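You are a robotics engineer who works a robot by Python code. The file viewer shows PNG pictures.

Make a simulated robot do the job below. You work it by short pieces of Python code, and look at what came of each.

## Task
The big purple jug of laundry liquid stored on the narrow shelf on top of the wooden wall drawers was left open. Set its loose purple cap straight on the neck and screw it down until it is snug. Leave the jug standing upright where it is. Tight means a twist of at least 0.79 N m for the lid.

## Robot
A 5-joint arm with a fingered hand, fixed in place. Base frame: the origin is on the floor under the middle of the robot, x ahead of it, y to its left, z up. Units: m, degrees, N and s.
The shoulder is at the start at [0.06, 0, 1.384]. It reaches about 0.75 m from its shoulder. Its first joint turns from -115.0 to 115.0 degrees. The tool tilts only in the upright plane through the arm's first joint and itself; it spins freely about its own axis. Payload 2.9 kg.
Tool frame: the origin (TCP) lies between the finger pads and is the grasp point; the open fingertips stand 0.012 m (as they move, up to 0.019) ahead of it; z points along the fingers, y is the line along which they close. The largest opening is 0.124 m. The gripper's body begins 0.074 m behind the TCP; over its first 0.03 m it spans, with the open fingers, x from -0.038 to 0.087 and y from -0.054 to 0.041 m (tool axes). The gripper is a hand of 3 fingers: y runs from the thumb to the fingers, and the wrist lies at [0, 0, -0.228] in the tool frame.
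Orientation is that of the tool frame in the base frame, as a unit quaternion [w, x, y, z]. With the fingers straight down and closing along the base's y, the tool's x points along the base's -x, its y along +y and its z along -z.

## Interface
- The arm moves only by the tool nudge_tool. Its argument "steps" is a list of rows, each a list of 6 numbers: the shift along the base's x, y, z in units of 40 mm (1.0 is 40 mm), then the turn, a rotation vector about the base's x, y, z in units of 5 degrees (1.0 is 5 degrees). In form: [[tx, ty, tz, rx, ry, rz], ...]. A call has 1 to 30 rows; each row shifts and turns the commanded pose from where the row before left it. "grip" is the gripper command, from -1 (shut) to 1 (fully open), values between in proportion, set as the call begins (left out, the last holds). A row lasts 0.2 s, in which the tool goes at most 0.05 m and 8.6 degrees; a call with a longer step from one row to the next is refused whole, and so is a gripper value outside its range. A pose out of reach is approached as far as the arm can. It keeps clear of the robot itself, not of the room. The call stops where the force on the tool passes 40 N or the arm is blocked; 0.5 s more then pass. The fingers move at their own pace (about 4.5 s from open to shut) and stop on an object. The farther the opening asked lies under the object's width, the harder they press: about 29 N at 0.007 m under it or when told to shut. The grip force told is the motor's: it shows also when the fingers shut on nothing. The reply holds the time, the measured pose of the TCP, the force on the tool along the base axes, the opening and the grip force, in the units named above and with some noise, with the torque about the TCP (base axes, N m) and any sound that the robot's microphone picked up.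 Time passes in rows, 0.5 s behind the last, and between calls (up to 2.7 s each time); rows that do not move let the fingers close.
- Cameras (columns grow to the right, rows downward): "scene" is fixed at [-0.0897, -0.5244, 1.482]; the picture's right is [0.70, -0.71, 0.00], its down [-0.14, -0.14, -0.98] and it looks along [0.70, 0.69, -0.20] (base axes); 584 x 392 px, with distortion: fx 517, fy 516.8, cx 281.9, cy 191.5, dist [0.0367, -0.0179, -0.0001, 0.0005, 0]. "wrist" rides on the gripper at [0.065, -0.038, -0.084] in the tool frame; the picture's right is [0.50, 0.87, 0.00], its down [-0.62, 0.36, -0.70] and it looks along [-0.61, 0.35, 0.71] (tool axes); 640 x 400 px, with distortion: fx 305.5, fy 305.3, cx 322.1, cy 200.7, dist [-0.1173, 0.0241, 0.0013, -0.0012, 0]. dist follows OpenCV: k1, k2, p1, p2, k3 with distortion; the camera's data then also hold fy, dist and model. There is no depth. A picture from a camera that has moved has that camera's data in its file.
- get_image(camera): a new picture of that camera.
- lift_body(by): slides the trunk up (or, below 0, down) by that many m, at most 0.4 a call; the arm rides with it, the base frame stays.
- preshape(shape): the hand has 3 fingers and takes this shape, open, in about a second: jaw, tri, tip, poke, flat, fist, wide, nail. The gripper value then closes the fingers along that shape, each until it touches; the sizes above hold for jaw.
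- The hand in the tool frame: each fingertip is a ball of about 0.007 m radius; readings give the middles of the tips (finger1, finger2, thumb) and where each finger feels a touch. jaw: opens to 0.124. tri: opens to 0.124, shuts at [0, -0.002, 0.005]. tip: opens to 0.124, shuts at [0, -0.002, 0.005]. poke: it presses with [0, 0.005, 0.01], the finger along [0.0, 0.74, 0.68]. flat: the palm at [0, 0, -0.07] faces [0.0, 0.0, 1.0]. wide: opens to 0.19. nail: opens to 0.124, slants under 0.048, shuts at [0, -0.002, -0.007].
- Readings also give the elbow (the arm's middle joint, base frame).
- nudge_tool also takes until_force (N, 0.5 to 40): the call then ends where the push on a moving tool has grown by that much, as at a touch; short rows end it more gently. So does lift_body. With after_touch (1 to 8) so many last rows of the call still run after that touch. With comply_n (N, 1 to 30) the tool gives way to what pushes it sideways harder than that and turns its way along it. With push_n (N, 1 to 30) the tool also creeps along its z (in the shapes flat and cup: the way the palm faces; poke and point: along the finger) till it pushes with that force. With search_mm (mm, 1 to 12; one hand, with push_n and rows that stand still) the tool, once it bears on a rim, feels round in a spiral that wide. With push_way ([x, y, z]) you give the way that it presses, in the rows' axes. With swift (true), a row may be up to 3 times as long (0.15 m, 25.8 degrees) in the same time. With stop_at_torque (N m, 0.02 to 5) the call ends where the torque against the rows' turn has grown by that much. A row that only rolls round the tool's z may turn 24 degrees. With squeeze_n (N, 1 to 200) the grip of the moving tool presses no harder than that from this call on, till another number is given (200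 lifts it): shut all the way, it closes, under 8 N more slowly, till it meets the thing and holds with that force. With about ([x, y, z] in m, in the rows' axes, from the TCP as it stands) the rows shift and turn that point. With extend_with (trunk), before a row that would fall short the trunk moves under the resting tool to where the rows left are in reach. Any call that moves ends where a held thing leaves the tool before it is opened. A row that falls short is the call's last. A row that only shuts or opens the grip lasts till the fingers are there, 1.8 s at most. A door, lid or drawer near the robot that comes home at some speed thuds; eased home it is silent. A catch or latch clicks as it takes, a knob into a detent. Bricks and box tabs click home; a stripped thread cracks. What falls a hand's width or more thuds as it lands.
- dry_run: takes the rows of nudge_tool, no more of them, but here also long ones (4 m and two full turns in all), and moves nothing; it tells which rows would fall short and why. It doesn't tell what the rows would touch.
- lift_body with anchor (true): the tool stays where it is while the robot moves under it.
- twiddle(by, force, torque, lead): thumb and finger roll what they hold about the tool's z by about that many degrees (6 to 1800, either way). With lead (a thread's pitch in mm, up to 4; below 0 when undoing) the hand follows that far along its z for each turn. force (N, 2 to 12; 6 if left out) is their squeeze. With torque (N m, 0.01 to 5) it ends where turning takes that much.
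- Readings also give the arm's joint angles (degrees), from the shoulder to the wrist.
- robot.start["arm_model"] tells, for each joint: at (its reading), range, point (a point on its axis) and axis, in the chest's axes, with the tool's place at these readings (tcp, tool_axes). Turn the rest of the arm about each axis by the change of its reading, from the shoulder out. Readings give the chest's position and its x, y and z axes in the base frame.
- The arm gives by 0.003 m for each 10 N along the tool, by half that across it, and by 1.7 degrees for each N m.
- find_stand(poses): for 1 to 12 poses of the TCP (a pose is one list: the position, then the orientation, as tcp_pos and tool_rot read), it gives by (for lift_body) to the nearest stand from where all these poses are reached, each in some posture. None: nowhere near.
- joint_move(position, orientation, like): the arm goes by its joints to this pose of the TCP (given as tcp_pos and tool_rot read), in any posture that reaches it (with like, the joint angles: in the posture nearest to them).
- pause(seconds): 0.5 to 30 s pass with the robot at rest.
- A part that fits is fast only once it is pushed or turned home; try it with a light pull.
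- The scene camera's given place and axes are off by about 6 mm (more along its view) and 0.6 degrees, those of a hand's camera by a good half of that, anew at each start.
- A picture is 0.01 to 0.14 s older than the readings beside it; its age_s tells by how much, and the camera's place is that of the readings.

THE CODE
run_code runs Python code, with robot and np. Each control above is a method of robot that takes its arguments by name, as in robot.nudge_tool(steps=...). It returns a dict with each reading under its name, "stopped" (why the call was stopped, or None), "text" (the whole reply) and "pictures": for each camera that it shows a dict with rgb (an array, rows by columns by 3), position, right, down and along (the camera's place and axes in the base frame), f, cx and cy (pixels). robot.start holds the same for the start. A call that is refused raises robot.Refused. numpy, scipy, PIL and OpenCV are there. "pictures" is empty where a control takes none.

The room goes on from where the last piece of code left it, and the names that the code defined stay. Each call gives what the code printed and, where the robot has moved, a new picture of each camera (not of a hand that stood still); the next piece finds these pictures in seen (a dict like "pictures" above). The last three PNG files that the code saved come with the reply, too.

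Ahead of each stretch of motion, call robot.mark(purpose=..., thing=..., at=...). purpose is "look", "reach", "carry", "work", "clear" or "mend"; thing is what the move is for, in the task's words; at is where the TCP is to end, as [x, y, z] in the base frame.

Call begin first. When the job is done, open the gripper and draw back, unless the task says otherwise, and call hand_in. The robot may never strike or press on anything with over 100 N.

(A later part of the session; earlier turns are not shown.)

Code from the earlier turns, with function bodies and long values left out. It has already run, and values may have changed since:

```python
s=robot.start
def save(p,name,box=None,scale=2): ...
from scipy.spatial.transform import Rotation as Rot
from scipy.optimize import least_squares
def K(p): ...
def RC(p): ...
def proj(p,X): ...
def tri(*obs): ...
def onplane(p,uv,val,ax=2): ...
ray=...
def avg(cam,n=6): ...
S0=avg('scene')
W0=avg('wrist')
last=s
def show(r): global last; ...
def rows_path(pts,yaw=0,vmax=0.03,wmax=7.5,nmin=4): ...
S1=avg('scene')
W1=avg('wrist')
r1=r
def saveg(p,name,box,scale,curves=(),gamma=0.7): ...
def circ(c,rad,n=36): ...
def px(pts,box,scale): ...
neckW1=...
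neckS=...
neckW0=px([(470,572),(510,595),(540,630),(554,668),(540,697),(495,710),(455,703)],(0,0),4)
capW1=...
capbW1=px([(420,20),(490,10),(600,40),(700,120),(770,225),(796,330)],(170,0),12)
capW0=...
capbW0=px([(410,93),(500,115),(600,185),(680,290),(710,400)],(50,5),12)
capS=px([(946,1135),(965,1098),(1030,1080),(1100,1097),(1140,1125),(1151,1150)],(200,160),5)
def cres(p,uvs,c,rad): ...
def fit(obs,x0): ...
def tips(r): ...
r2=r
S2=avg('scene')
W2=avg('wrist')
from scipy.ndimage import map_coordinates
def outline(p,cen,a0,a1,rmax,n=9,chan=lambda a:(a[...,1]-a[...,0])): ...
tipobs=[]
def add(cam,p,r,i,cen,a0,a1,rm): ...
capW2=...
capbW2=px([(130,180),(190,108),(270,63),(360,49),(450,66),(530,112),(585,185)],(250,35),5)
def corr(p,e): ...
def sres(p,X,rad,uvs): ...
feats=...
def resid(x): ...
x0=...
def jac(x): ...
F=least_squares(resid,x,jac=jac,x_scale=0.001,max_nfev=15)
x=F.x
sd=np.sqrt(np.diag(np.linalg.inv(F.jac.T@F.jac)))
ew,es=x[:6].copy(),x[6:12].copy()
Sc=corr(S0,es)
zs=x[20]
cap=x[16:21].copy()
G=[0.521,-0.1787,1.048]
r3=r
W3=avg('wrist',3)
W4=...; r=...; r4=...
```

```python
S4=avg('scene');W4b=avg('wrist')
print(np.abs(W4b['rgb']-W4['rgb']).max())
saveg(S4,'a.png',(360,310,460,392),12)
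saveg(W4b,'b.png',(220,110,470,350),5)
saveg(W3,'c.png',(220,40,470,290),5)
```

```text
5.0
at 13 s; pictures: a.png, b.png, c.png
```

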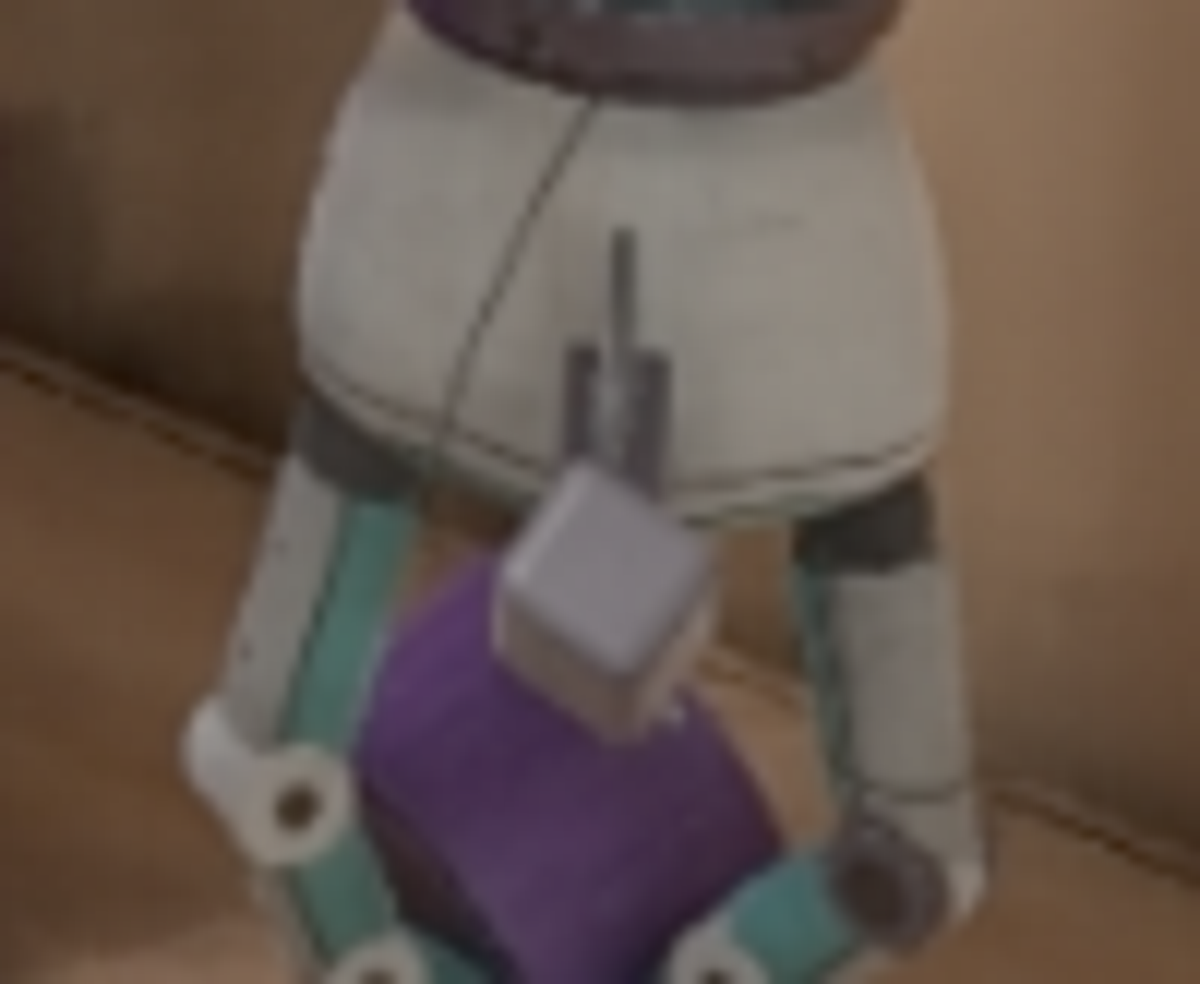

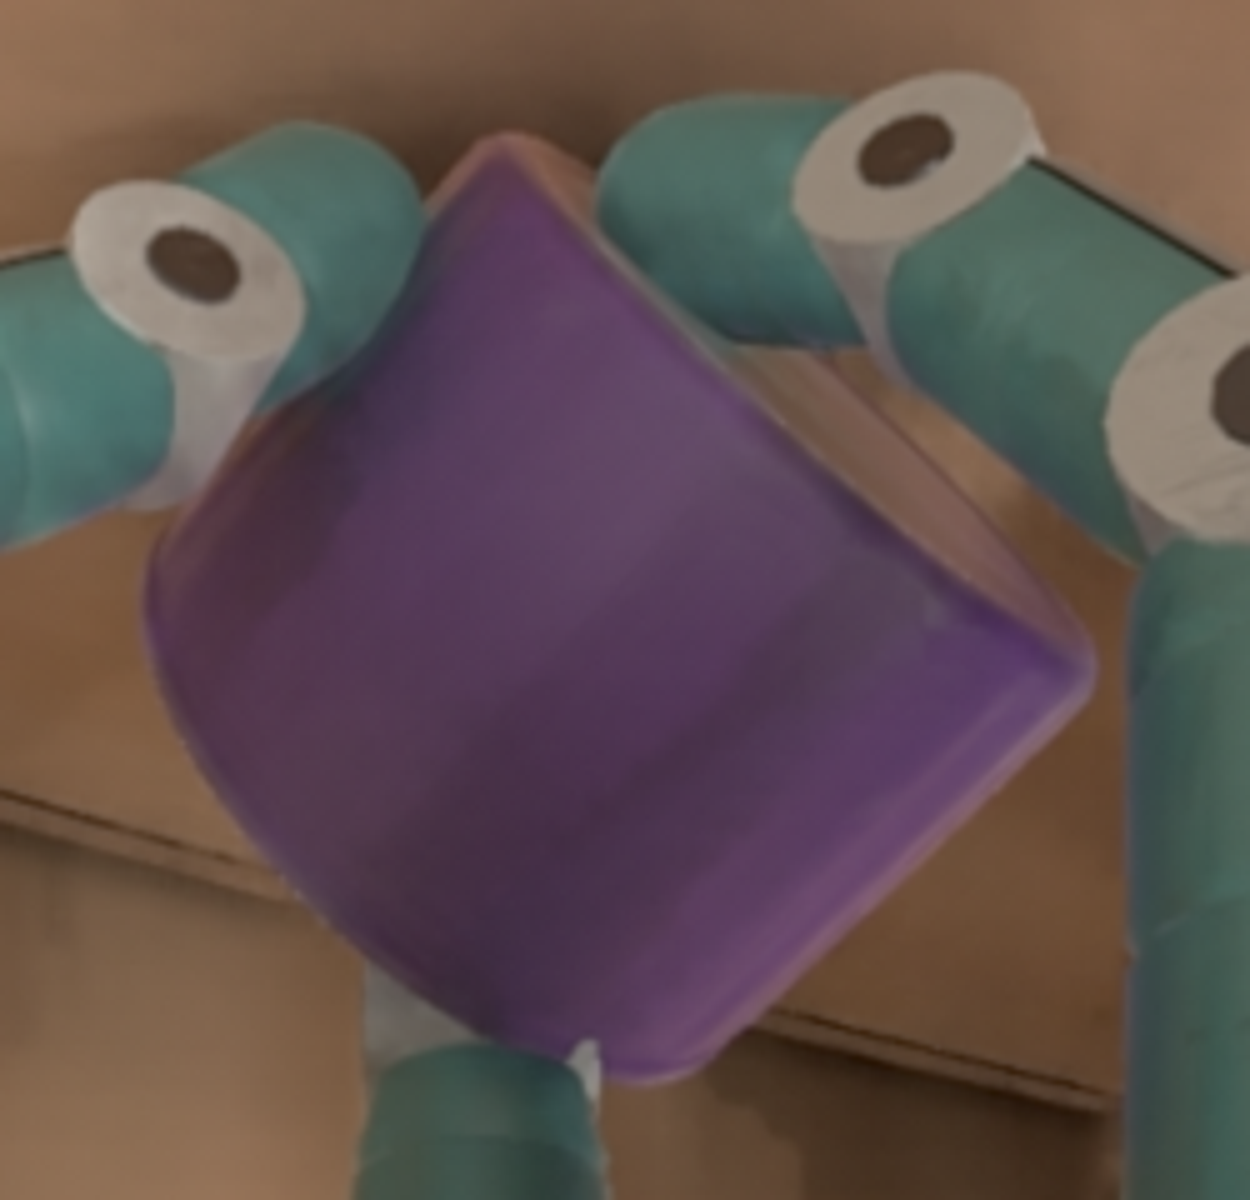

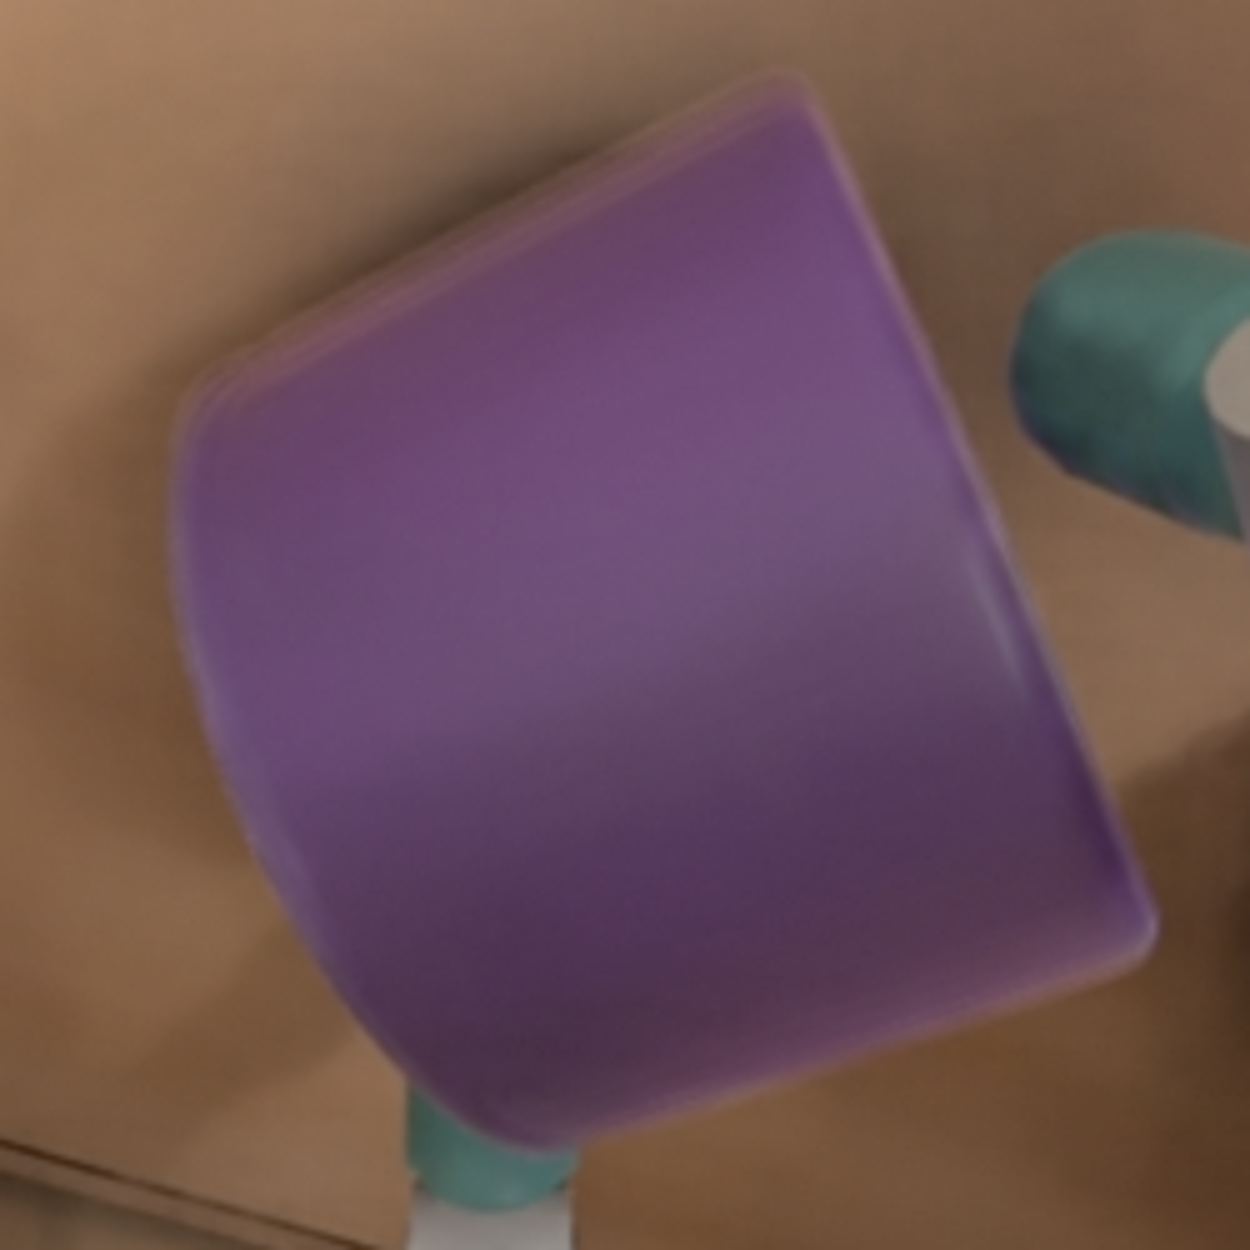

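```python
from scipy.spatial import ConvexHull
def frame(a):
    a=a/np.linalg.norm(a); u=np.cross(a,[0.3,0.2,1]);u/=np.linalg.norm(u);return a,u,np.cross(a,u)
def ring(c,a,rad,off,n=180):
    a,u,v=frame(np.array(a,float));t=np.linspace(0,2*np.pi,n,endpoint=False)
    return np.array(c)+off*a+rad*(np.outer(np.cos(t),u)+np.outer(np.sin(t),v))
def cappts(c,a,ra,rb,h,b=0.0012):
    return np.vstack([ring(c,a,ra-b,h/2),ring(c,a,ra,h/2-b),ring(c,a,rb,-h/2+b),ring(c,a,rb-b,-h/2)])
def nrm(p,X):
    Xc=(np.atleast_2d(X)-p['position'])@RC(p).T;return Xc[:,:2]/Xc[:,2:]*p['f']
def silres(p,P,uvs):
    H=ConvexHull(nrm(p,P)); U=nrm(p,np.array([sum(ray(p,uv)) for uv in uvs]))
    return (U@H.equations[:,:2].T+H.equations[:,2]).max(1)
def ax(az,el): return np.array([np.cos(el)*np.cos(az),np.cos(el)*np.sin(az),np.sin(el)])
sil3=px([(780,65),(812,85),(900,280),(1000,520),(1100,770),(1160,925),(1140,962),(900,1045),(700,1112),(550,1152),(470,1130),(380,1050),(280,910),(205,730),(168,540),(180,410),(230,360),(400,262),(600,152)],(220,40),5)
sil4=px([(510,132),(450,180),(215,465),(150,560),(143,620),(180,740),(280,885),(380,975),(480,1037),(650,1086),(710,1062),(850,930),(1000,790),(1098,675),(1085,625),(1000,525),(900,420),(840,360),(570,155)],(220,110),5)
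face4=px([(530,180),(600,265),(720,385),(850,495),(980,595),(1070,655)],(220,110),5)
sil4s=px([(480,555),(420,605),(375,690),(357,760),(720,725),(778,830)],(360,310),12)
sil2=np.vstack([capW2[[0,8,9,10,11,12,13,14,15]],capbW2,px([(78,345),(100,260),(612,260),(637,345)],(250,35),5)])
W2c,W3c,W4c,S4c=corr(W2,ew),corr(W3,ew),corr(W4b,ew),corr(S4,es)
def res(y):
    ra,rb,h=y[10:13]
    return np.r_[silres(W3c,cappts(y[:3],ax(*y[3:5]),ra,rb,h),sil3),silres(W4c,cappts(y[5:8],ax(*y[8:10]),ra,rb,h),sil4),
                 silres(W4c,ring(y[5:8],ax(*y[8:10]),ra-.001,h/2),face4),0.5*silres(S4c,cappts(y[5:8],ax(*y[8:10]),ra,rb,h),sil4s),((ra+rb)/2-0.0283)/0.0001]
f=least_squares(res,[.521,-.175,1.047,2.3,0,.525,-.178,1.07,2.5,-.4,.028,.028,.038],x_scale=[.001]*3+[.02]*2+[.001]*3+[.02]*2+[.001]*3,diff_step=1e-5)
y=f.x;print(y,np.degrees(y[[3,4,8,9]]),np.round(f.fun,1))
print('in hand',y[5:8]-np.array(r4['tcp_pos']),ax(*y[8:10]))
f2=least_squares(lambda z:np.r_[silres(W2c,cappts(z[:3],[0,0,1],*z[3:6]),sil2),silres(W2c,ring(z[:3],[0,0,1],z[3]-.0006,z[5]/2-.0003),px([(360,221),(200,260),(520,260)],(250,35),5)),((z[3]+z[4])/2-.0283)/1e-4],[.521,-.179,1.04,.028,.028,.038],x_scale=.001,diff_step=1e-5);print(f2.x,np.round(f2.fun,1))
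saveg(W4b,'b.png',(220,110,470,350),5,[proj(W4c,ring(y[5:8],ax(*y[8:10]),y[10],y[12]/2,40)),proj(W4c,ring(y[5:8],ax(*y[8:10]),y[11],-y[12]/2,40)),proj(W4c,tips(r4))])
```

```text
[ 0.5122 -0.1688  1.0485  2.5923 -0.0275  0.5359 -0.1604  1.055   2.7873
 -0.5112  0.029   0.0276  0.0412] [148.5294  -1.5763 159.6983 -29.2917] [-0.8  0.5 -0.6 -1.3 -1.1  0.1 -1.   1.1  2.7  2.2  0.3 -1.3 -1.2 -1.9
 -1.5  1.2  2.5  1.7  0.4  0.4 -0.7 -0.8 -2.8 -3.3  0.6  3.8  3.3  1.1
 -3.  -1.7 -1.1  0.2 -0.7  0.2  0.4  1.4  2.2  1.1 -0.4  0.6  1.2  0.5
 -0.1 -0.1  0.1  0.  -1.5 -3.3  0.2 -0.3 -0.1]
in hand [0.0125 0.0177 0.0058] [-0.818   0.3026 -0.4893]
[ 0.5217 -0.1782  1.0371  0.028   0.0286  0.0418] [ 0.   0.1  0.6  0.  -0.2 -0.5 -0.2 -0.   0.1  0.  -0.   0.2  0.1 -0.1
 -0.  -0.6  0.3  0.5 -0.3  0.5 -0.4 -0.6  0.3 -0. ]
at 13 s; pictures: b.png
```

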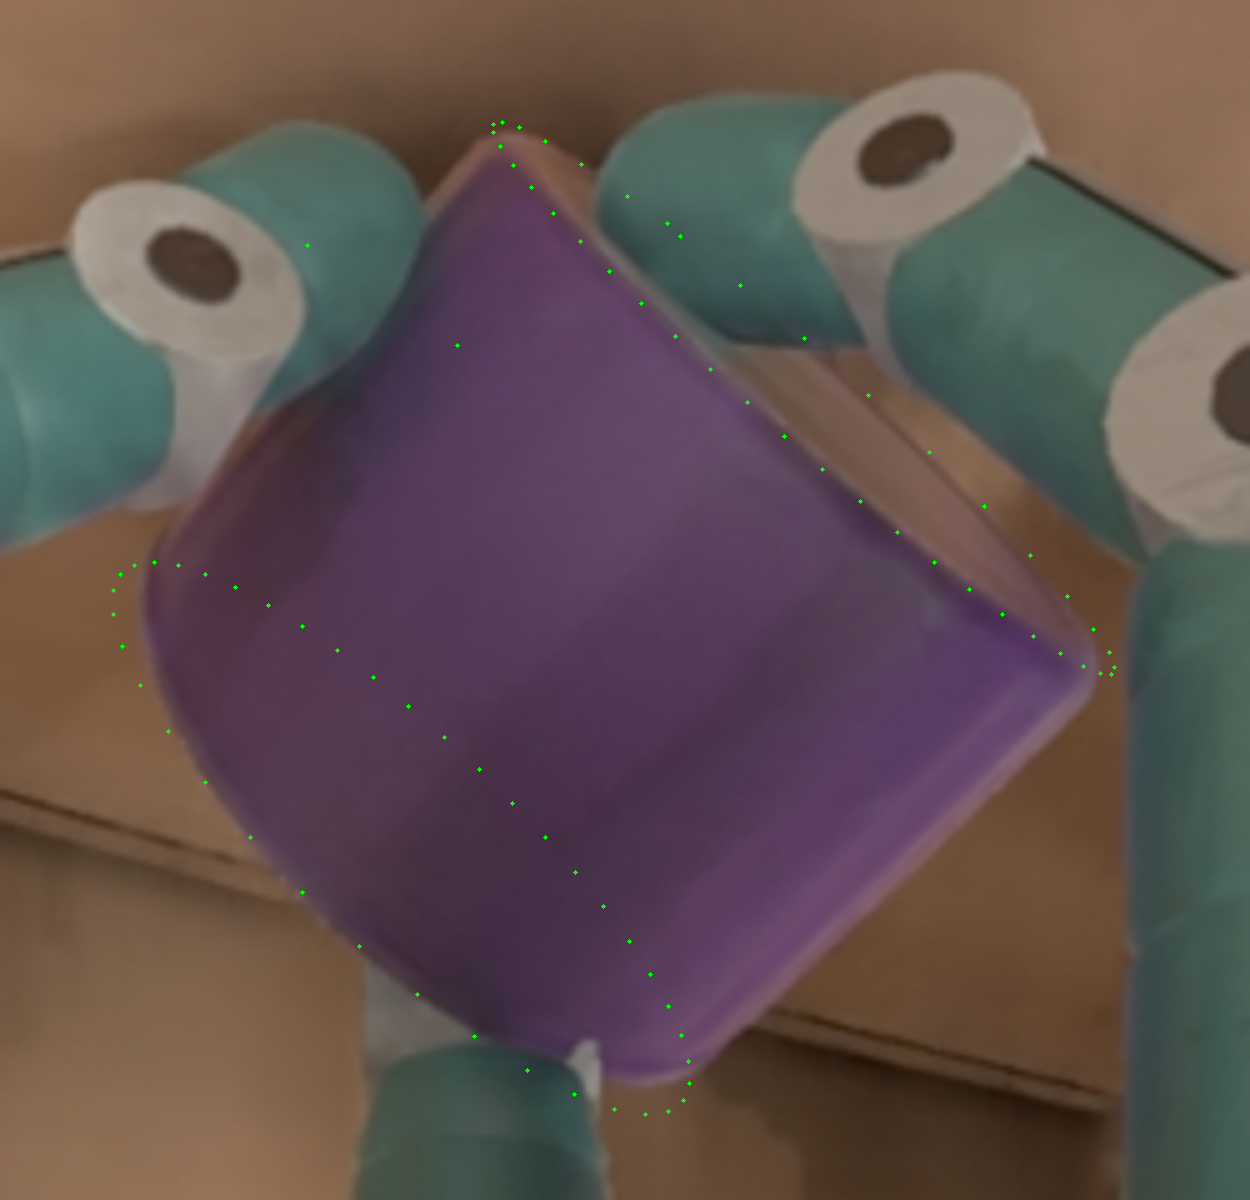

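```python
def lsq(fun,x0,step):
    step=np.array(step,float);x0=np.array(x0,float)
    g=lambda u:fun(x0+u*step)
    J=lambda u:np.array([(g(u+.05*e)-g(u-.05*e))/.1 for e in np.eye(len(u))]).T
    f=least_squares(g,np.zeros(len(x0)),jac=J,method='lm');return x0+f.x*step,f.fun
def cappts2(c,a,ra,rb,h,fa,fb):
    fa,fb=abs(fa),abs(fb);o=[]
    for t in np.linspace(0,np.pi/2,4):
        o+=[ring(c,a,ra-fa+fa*np.cos(t),h/2-fa+fa*np.sin(t),120),ring(c,a,rb-fb+fb*np.cos(t),-h/2+fb-fb*np.sin(t),120)]
    return np.vstack(o)
st=[.001]*3+[.02]*2+[.0005]*5
def r3f(y): return np.r_[silres(W3c,cappts2(y[:3],ax(*y[3:5]),*y[5:10]),sil3),((y[5]+y[6])/2-.0283)/1e-4,(y[5]-y[6])/.001,(y[8:10]-.0015)/.002]
def r4f(y): return np.r_[silres(W4c,cappts2(y[:3],ax(*y[3:5]),*y[5:10]),sil4),.3*silres(W4c,ring(y[:3],ax(*y[3:5]),y[5]-.001,y[7]/2),face4),0.5*silres(S4c,cappts2(y[:3],ax(*y[3:5]),*y[5:10]),sil4s),((y[5]+y[6])/2-.0283)/1e-4,(y[5]-y[6])/.001,(y[8:10]-.0015)/.002]
y3,f3=lsq(r3f,np.r_[y[:5],.028,.028,.041,.0015,.0015],st);print(y3,np.degrees(y3[3:5]),np.round(f3,1))
y4,f4=lsq(r4f,np.r_[y[5:10],.028,.028,.041,.0015,.0015],st);print(y4,np.degrees(y4[3:5]),np.round(f4,1))
a=ax(*y4[3:5])
q=r4['tool_rot'];R4=Rot.from_quat([q[1],q[2],q[3],q[0]]).as_matrix()
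for P in list(tips(r4))+list(np.array(r4['tcp_pos'])+np.array(r4['touch'])@R4.T):
    d=P-y4[:3];print('axial',round(d@a,4),'radial',round(np.linalg.norm(d-a*(d@a)),4))
saveg(W4b,'b.png',(220,110,470,350),5,[proj(W4c,ring(y4[:3],a,y4[5],y4[7]/2,40)),proj(W4c,ring(y4[:3],a,y4[6],-y4[7]/2,40)),proj(W4c,tips(r4))])
saveg(W4b,'c.png',(270,280,380,370),10)
```

```text
[ 0.5106 -0.1687  1.0495  2.6082 -0.0044  0.0283  0.0283  0.0394  0.0023
  0.0012] [149.4384  -0.2514] [-0.1  0.1  0.3 -0.1 -0.3  0.1 -0.2 -0.   0.5 -0.3  0.1 -0.2  0.4 -0.2
 -0.4  0.6 -0.5  0.   0.2  0.  -0.1  0.4 -0.2]
[ 0.5375 -0.1603  1.0549  2.7765 -0.5109  0.0291  0.0275  0.0447  0.0023
  0.007 ] [159.0798 -29.2742] [ 0.2  0.3  0.2 -0.4 -1.1 -0.6  1.5  1.  -0.8 -0.7  0.4  0.   0.7 -0.6
  0.1 -0.5  0.1  0.8  0.1  0.4  0.5  0.6  0.3  0.1  0.1  0.4  0.1 -1.5
 -3.3 -0.1 -0.5 -0.1  1.6  0.4  2.7]
axial 0.0234 radial 0.0203
axial 0.0085 radial 0.023
axial 0.0068 radial 0.0338
axial 0.0211 radial 0.0192
axial 0.0123 radial 0.0281
axial 0.007 radial 0.0305
at 13 s; pictures: b.png, c.png
```

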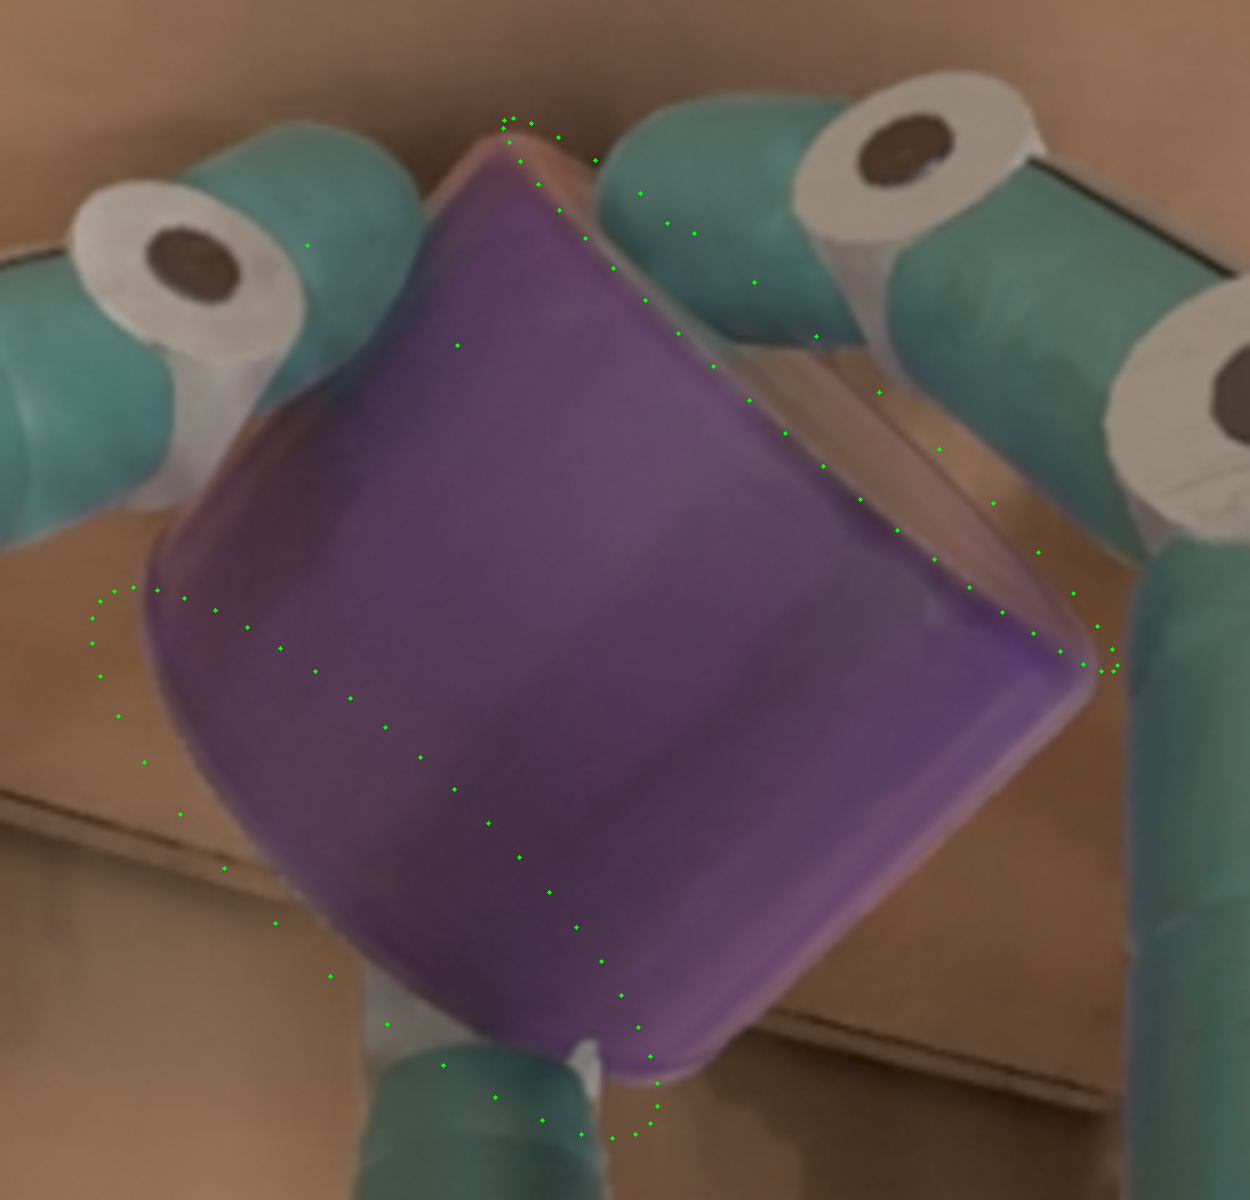

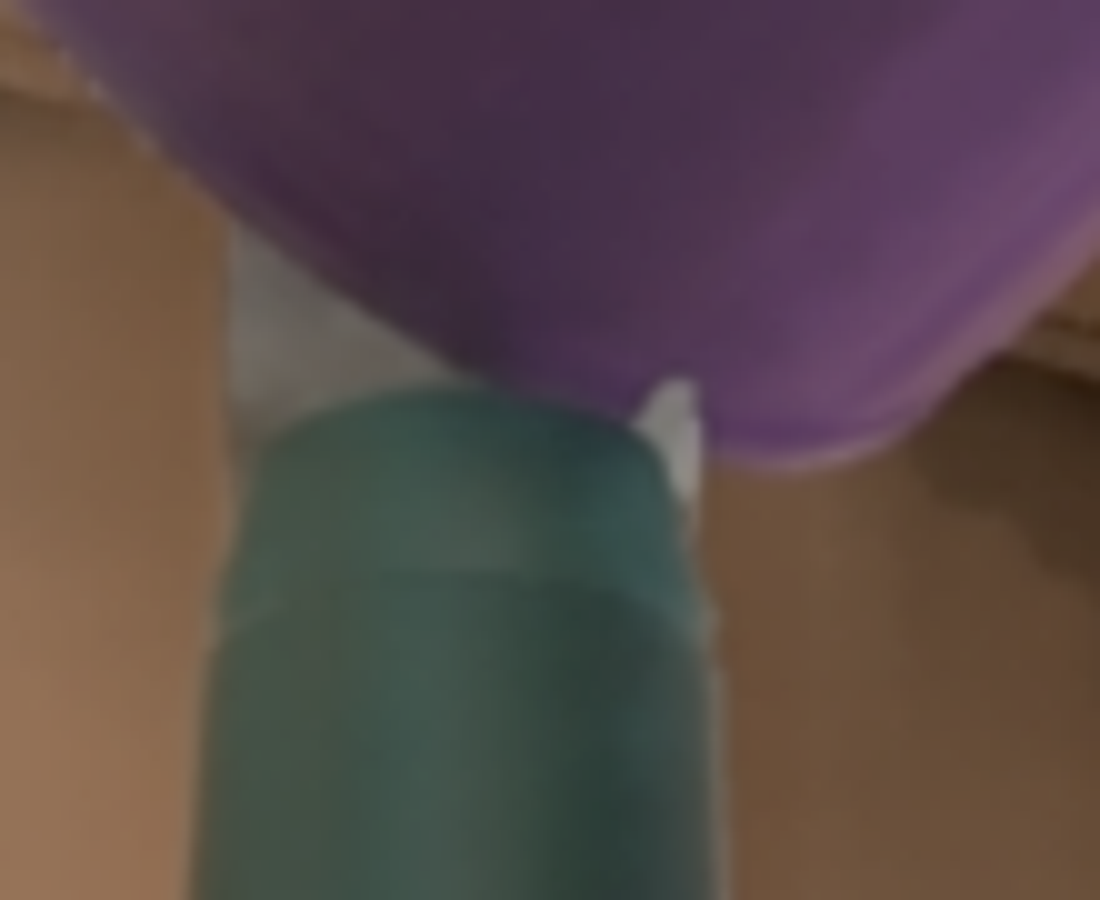

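```python
SH=(.0283,.0283,.0394,.0023,.0012)
def r4g(y): return np.r_[silres(W4c,cappts2(y[:3],ax(*y[3:5]),*SH),sil4)]
for x0_ in ([.5375,-.16,1.055,2.77,-.5],[.525,-.17,1.065,2.6,-.3],[.53,-.165,1.06,3.0,-.2],[.53,-.165,1.06,2.4,-.8]):
    y4,f4=lsq(r4g,x0_,st[:5]);print(y4,np.degrees(y4[3:5]),np.round(f4,1))
a=ax(*y4[3:5])
for P in list(tips(r4))+list(np.array(r4['tcp_pos'])+np.array(r4['touch'])@R4.T):
    d=P-y4[:3];print('axial',round(d@a,4),'radial',round(np.linalg.norm(d-a*(d@a)),4))
cv=lambda P:[proj(P,ring(y4[:3],a,.0283,.0197,40)),proj(P,ring(y4[:3],a,.0283,-.0197,40)),proj(P,tips(r4))]
saveg(W4b,'b.png',(220,110,470,350),5,cv(W4c))
saveg(S4,'a.png',(360,310,460,392),12,cv(S4c))
print(W4b['position'],W3['position'],W4['position'])
```

```text
[ 0.5328 -0.161   1.0555  2.843  -0.4522] [162.8936 -25.9116] [-1.4 -2.2 -3.3 -4.7 -2.3  2.   4.9  4.6  2.8 -1.7 -4.2 -2.8 -0.7 -1.9
 -0.5  1.7  3.5  4.5  1.3]
[ 0.5329 -0.1609  1.0555  2.8271 -0.4494] [161.9787 -25.7482] [-1.6 -1.4 -3.5 -4.9 -1.9  2.4  5.2  4.6  2.5 -2.2 -3.7 -2.8 -1.2 -2.
  0.4  2.1  3.6  4.3  0.5]
[ 0.5339 -0.1596  1.0538  2.9377 -0.3132] [168.3152 -17.9469] [ 0.2 -1.1  0.2 -0.   0.1  0.1  0.4  0.  -0.4  0.8  0.6 -0.5 -0.8 -0.6
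  0.8 -0.4 -0.1  0.5  0.3]
[ 0.5379 -0.1628  1.0589  2.4365 -0.7963] [139.6006 -45.6233] [  9.9   5.   -5.6 -10.8  -7.3   3.    9.1   8.5   4.5  -9.1 -10.9  -4.3
   3.4  10.3   7.6  -2.3  -6.3  -6.3   5.5]
axial 0.0203 radial 0.0247
axial 0.0072 radial 0.023
axial 0.005 radial 0.0335
axial 0.0184 radial 0.0229
axial 0.0119 radial 0.0288
axial 0.0056 radial 0.0303
[ 0.4572 -0.2156  1.1329] [ 0.457  -0.2155  1.1328] [ 0.4572 -0.2156  1.1329]
at 13 s; pictures: b.png, a.png
```

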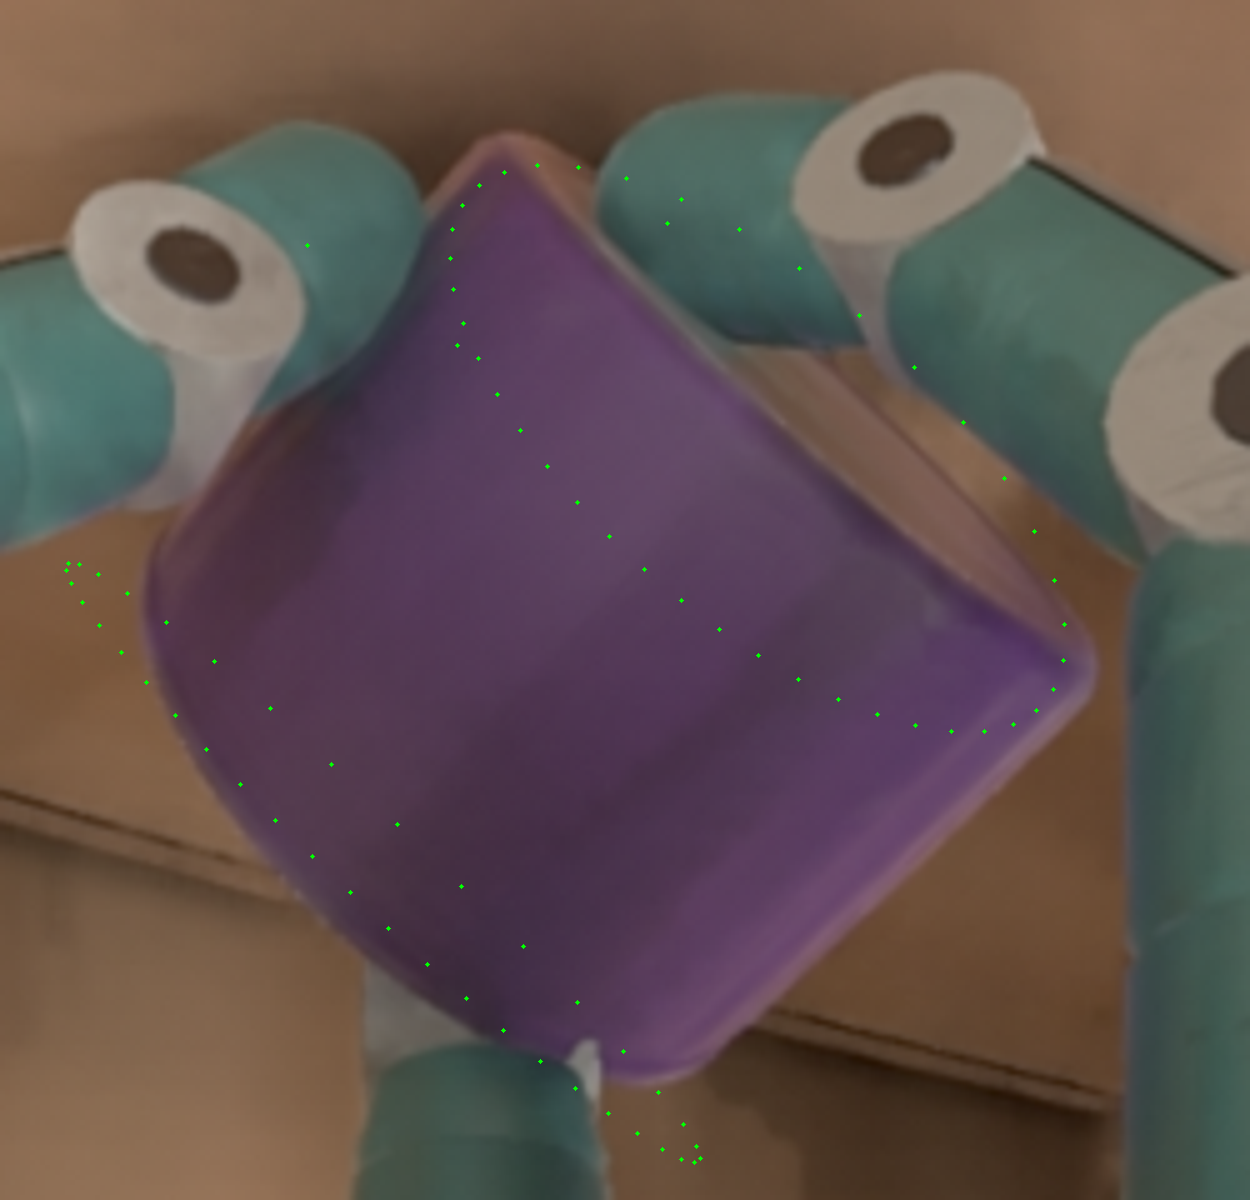

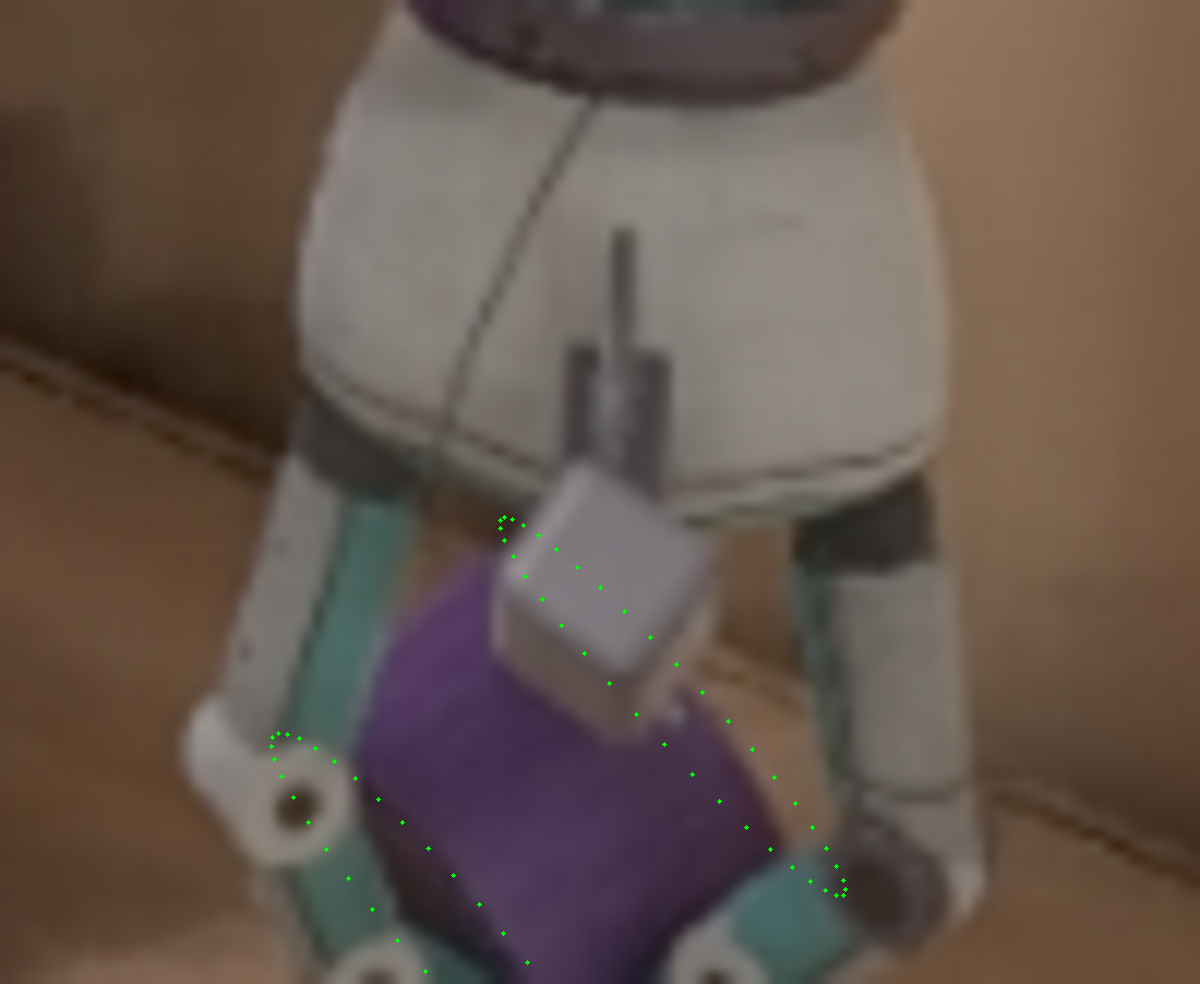

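```python
y4,f4=lsq(r4g,[0.5339,-0.1596,1.0538,2.9377,-0.3132],st[:5]);print(y4,np.degrees(y4[3:5]),np.round(f4,1))
a=ax(*y4[3:5])
for P in list(tips(r4))+list(np.array(r4['tcp_pos'])+np.array(r4['touch'])@R4.T)+[W4c['position']]:
    d=P-y4[:3];print('axial',round(d@a,4),'radial',round(np.linalg.norm(d-a*(d@a)),4))
print('lowest',cappts2(y4[:3],a,*SH)[:,2].min(),cappts2(y3[:3],ax(*y3[3:5]),*SH)[:,2].min())
saveg(W4b,'b.png',(220,110,470,350),5,cv(W4c))
saveg(S4,'a.png',(360,310,460,392),12,cv(S4c))
```

```text
[ 0.5339 -0.1596  1.0538  2.9377 -0.3132] [168.3152 -17.9469] [ 0.2 -1.1  0.2 -0.   0.1  0.1  0.4  0.  -0.4  0.8  0.6 -0.5 -0.8 -0.6
  0.8 -0.4 -0.1  0.5  0.3]
axial 0.0226 radial 0.0163
axial 0.0078 radial 0.0216
axial 0.0065 radial 0.0329
axial 0.0201 radial 0.0156
axial 0.0107 radial 0.0271
axial 0.0065 radial 0.0296
axial 0.0334 radial 0.1062
lowest 1.0214646147230524 1.0210907454950229
at 13 s; pictures: b.png, a.png
```

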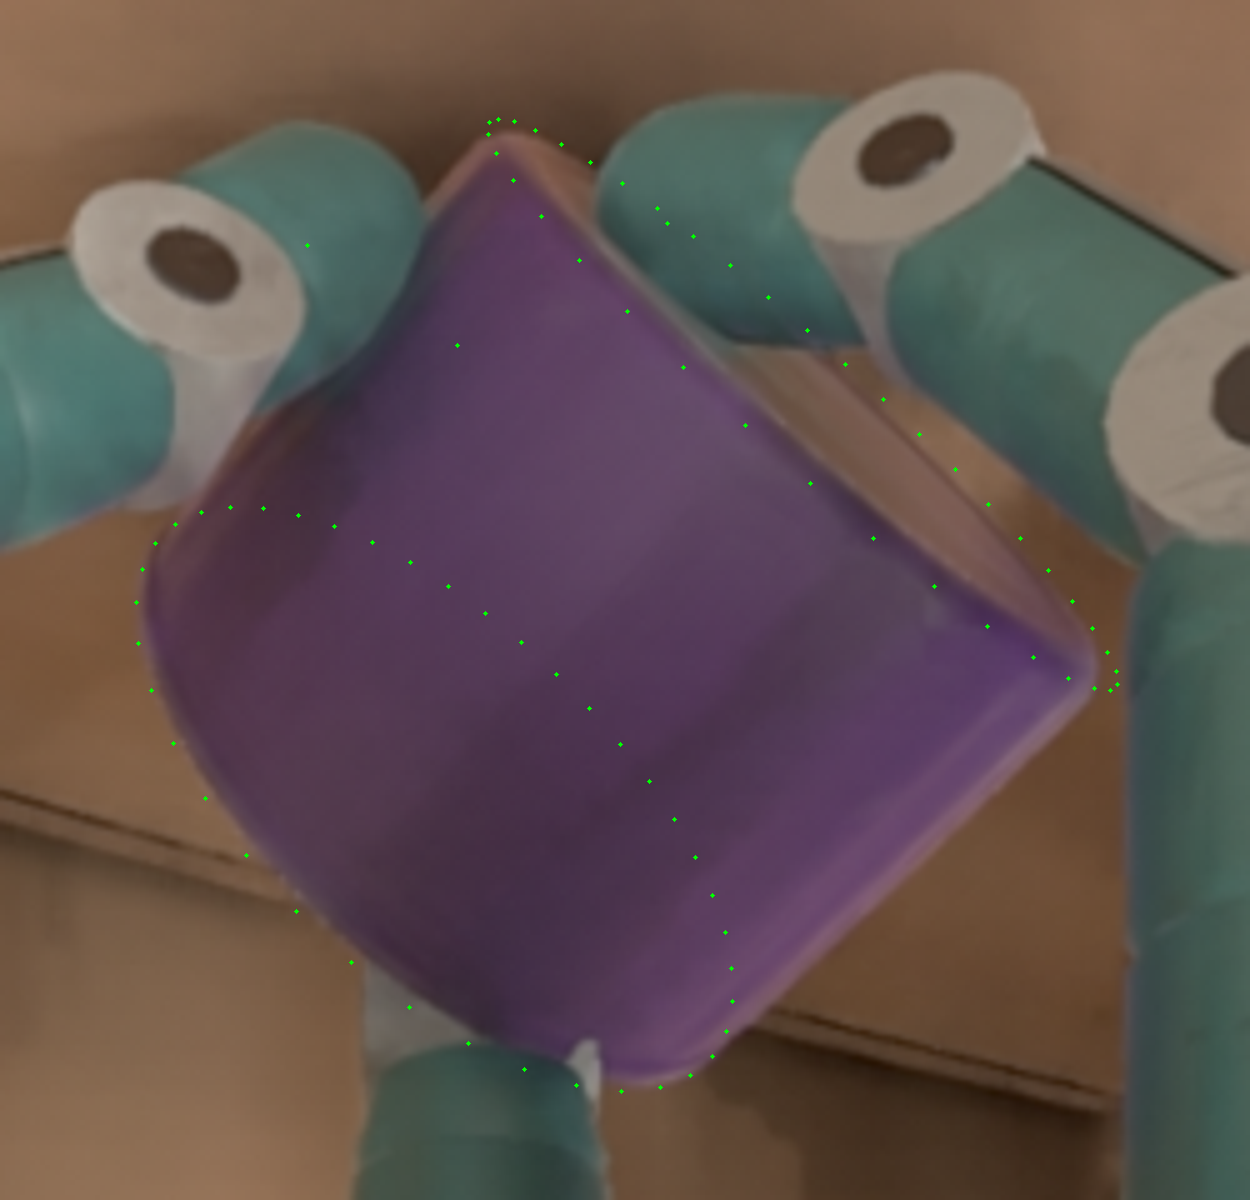

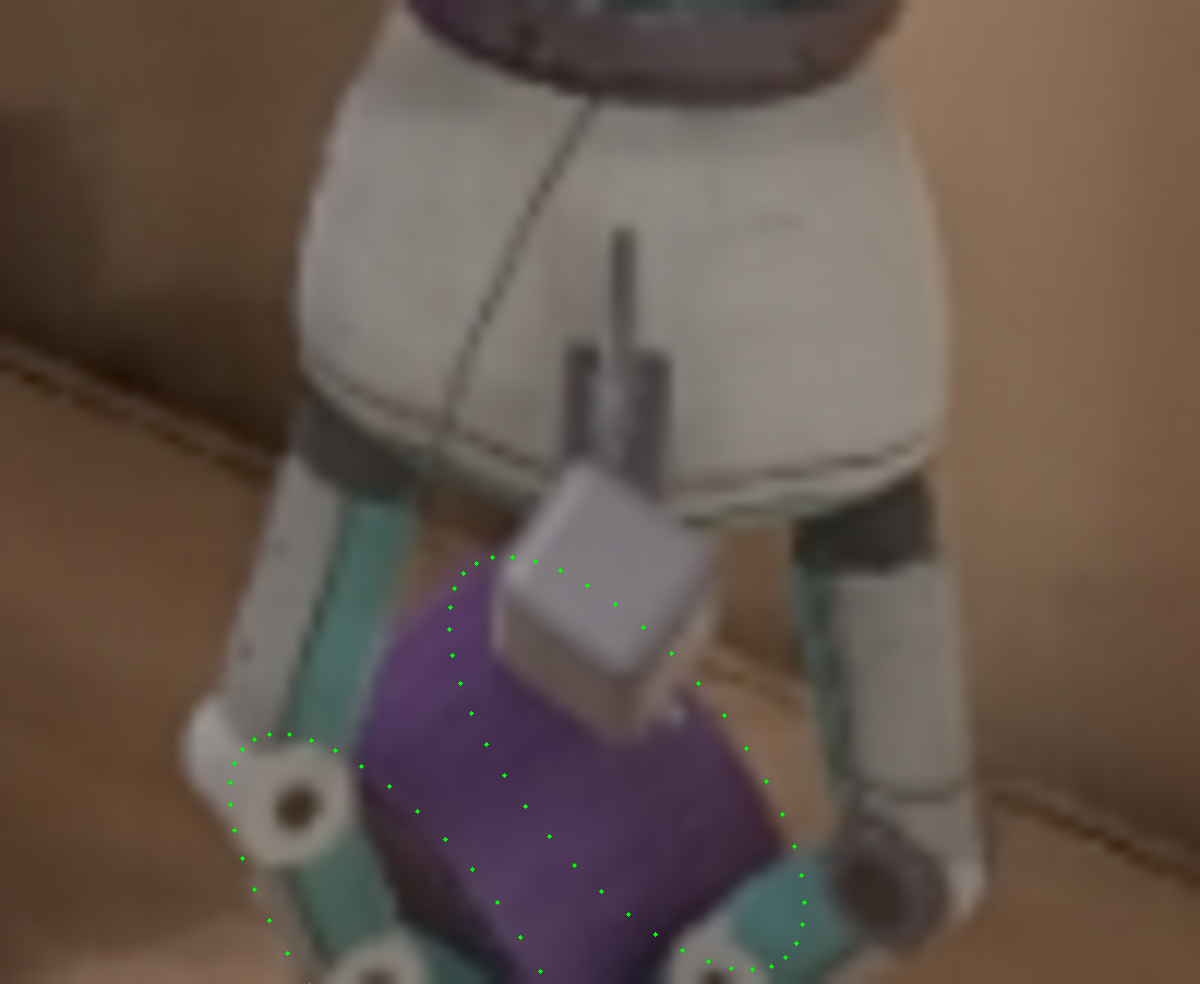

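```python
def Rof(r):
    q=r['tool_rot'];return Rot.from_quat([q[1],q[2],q[3],q[0]]).as_matrix()
for uv in [(440,0),(500,52),(558,100)]: print('front edge',onplane(W2c,uv,1.021))
for uv in [(444,165),(450,145),(470,240)]: print('jug base',onplane(W2c,uv,1.03))
T=[0.4915,-0.239,1.0492]
robot.mark(purpose='mend',thing='purple cap',at=T)
p=np.array(last['tcp_pos'])
r=robot.nudge_tool(steps=rows_path([p,p+[-.003,-.006,.007],np.array(T)+[.003,.006,.007],T],yaw=-17,vmax=0.010)); show(r)
r5=r;W5=avg('wrist',3)
```

```text
front edge [ 0.45   -0.1559  1.021 ]
front edge [ 0.4508 -0.1125  1.021 ]
front edge [ 0.4493 -0.06    1.021 ]
jug base [ 0.517  -0.0924  1.03  ]
jug base [ 0.5041 -0.1002  1.03  ]
jug base [ 0.5617 -0.0164  1.03  ]
t: 15.4
tcp_pos: [0.4901, -0.2398, 1.0494]
tool_rot: [-0.002, 0.149, 0.989, 0.001]
contact_force: [0.9, -0.4, 0.2]
moment: [0.02, 0.0, 0.04]
opening: 0.0139
gripper_force: 28.9
shape: jaw
fingertips: [[0.0136, 0.0069, 0.0031], [0.0005, -0.0007, 0.0009], [-0.0001, -0.0122, 0.004]]
touch: [[0.0108, 0.0069, 0.002], [0.0005, -0.0046, 0.0076], [0.0005, -0.0086, 0.0033]]
joint angles: [29.2, 81.4, 0.0, 47.8, 0.0, 50.8, -102.1]
elbow: [0.3163, -0.1444, 1.3944]
joints allow a turn about the tool's z of: [270.0, -70.0]
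trunk travel left (down, up): [-0.925, 0.065]
chest position: [0.0016, 0.0002, 1.3847]
chest axes: [[1.0, 0.0, -0.001], [0.0, 1.0, -0.0002], [0.001, 0.0002, 1.0]]
at 15 s; pictures: scene, wrist
```

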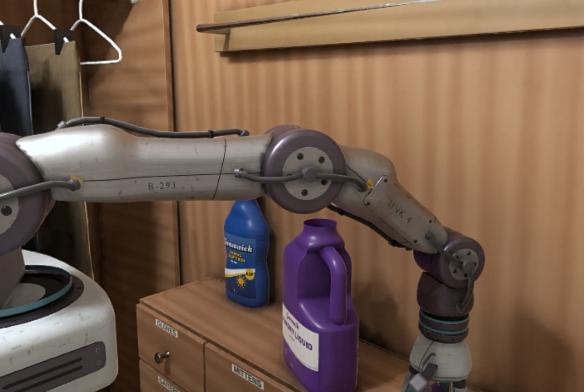

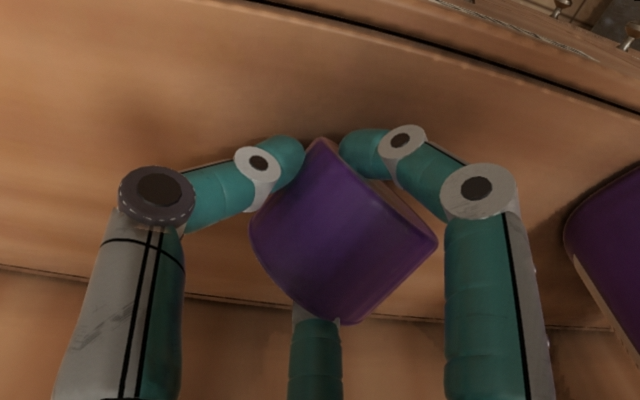

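```python
robot.mark(purpose='mend',thing='purple cap',at=[0.492,-0.238,1.0475])
r=robot.nudge_tool(steps=[[0]*6]*2+[[0.0005/.04,0.0005/.04,-0.0004/.04,0,0,0]]*4,grip=-0.25); show(r)
```

```text
t: 18.1
tcp_pos: [0.4922, -0.2371, 1.0473]
tool_rot: [-0.002, 0.148, 0.989, 0.001]
contact_force: [0.6, -0.2, 0.4]
moment: [0.0, 0.03, 0.01]
opening: 0.0461
gripper_force: 0.0
shape: jaw
fingertips: [[0.0263, 0.0157, 0.0047], [-0.0249, 0.0154, 0.0047], [-0.0002, -0.0297, 0.0056]]
joint angles: [28.9, 82.2, 0.0, 46.6, 0.0, 51.4, -101.7]
elbow: [0.3155, -0.1427, 1.3931]
joints allow a turn about the tool's z of: [270.0, -70.0]
trunk travel left (down, up): [-0.925, 0.065]
chest position: [0.0017, -0.0001, 1.3847]
chest axes: [[1.0, 0.0, -0.0011], [0.0, 1.0, 0.0], [0.0011, 0.0, 1.0]]
at 18 s; pictures: scene, wrist
```

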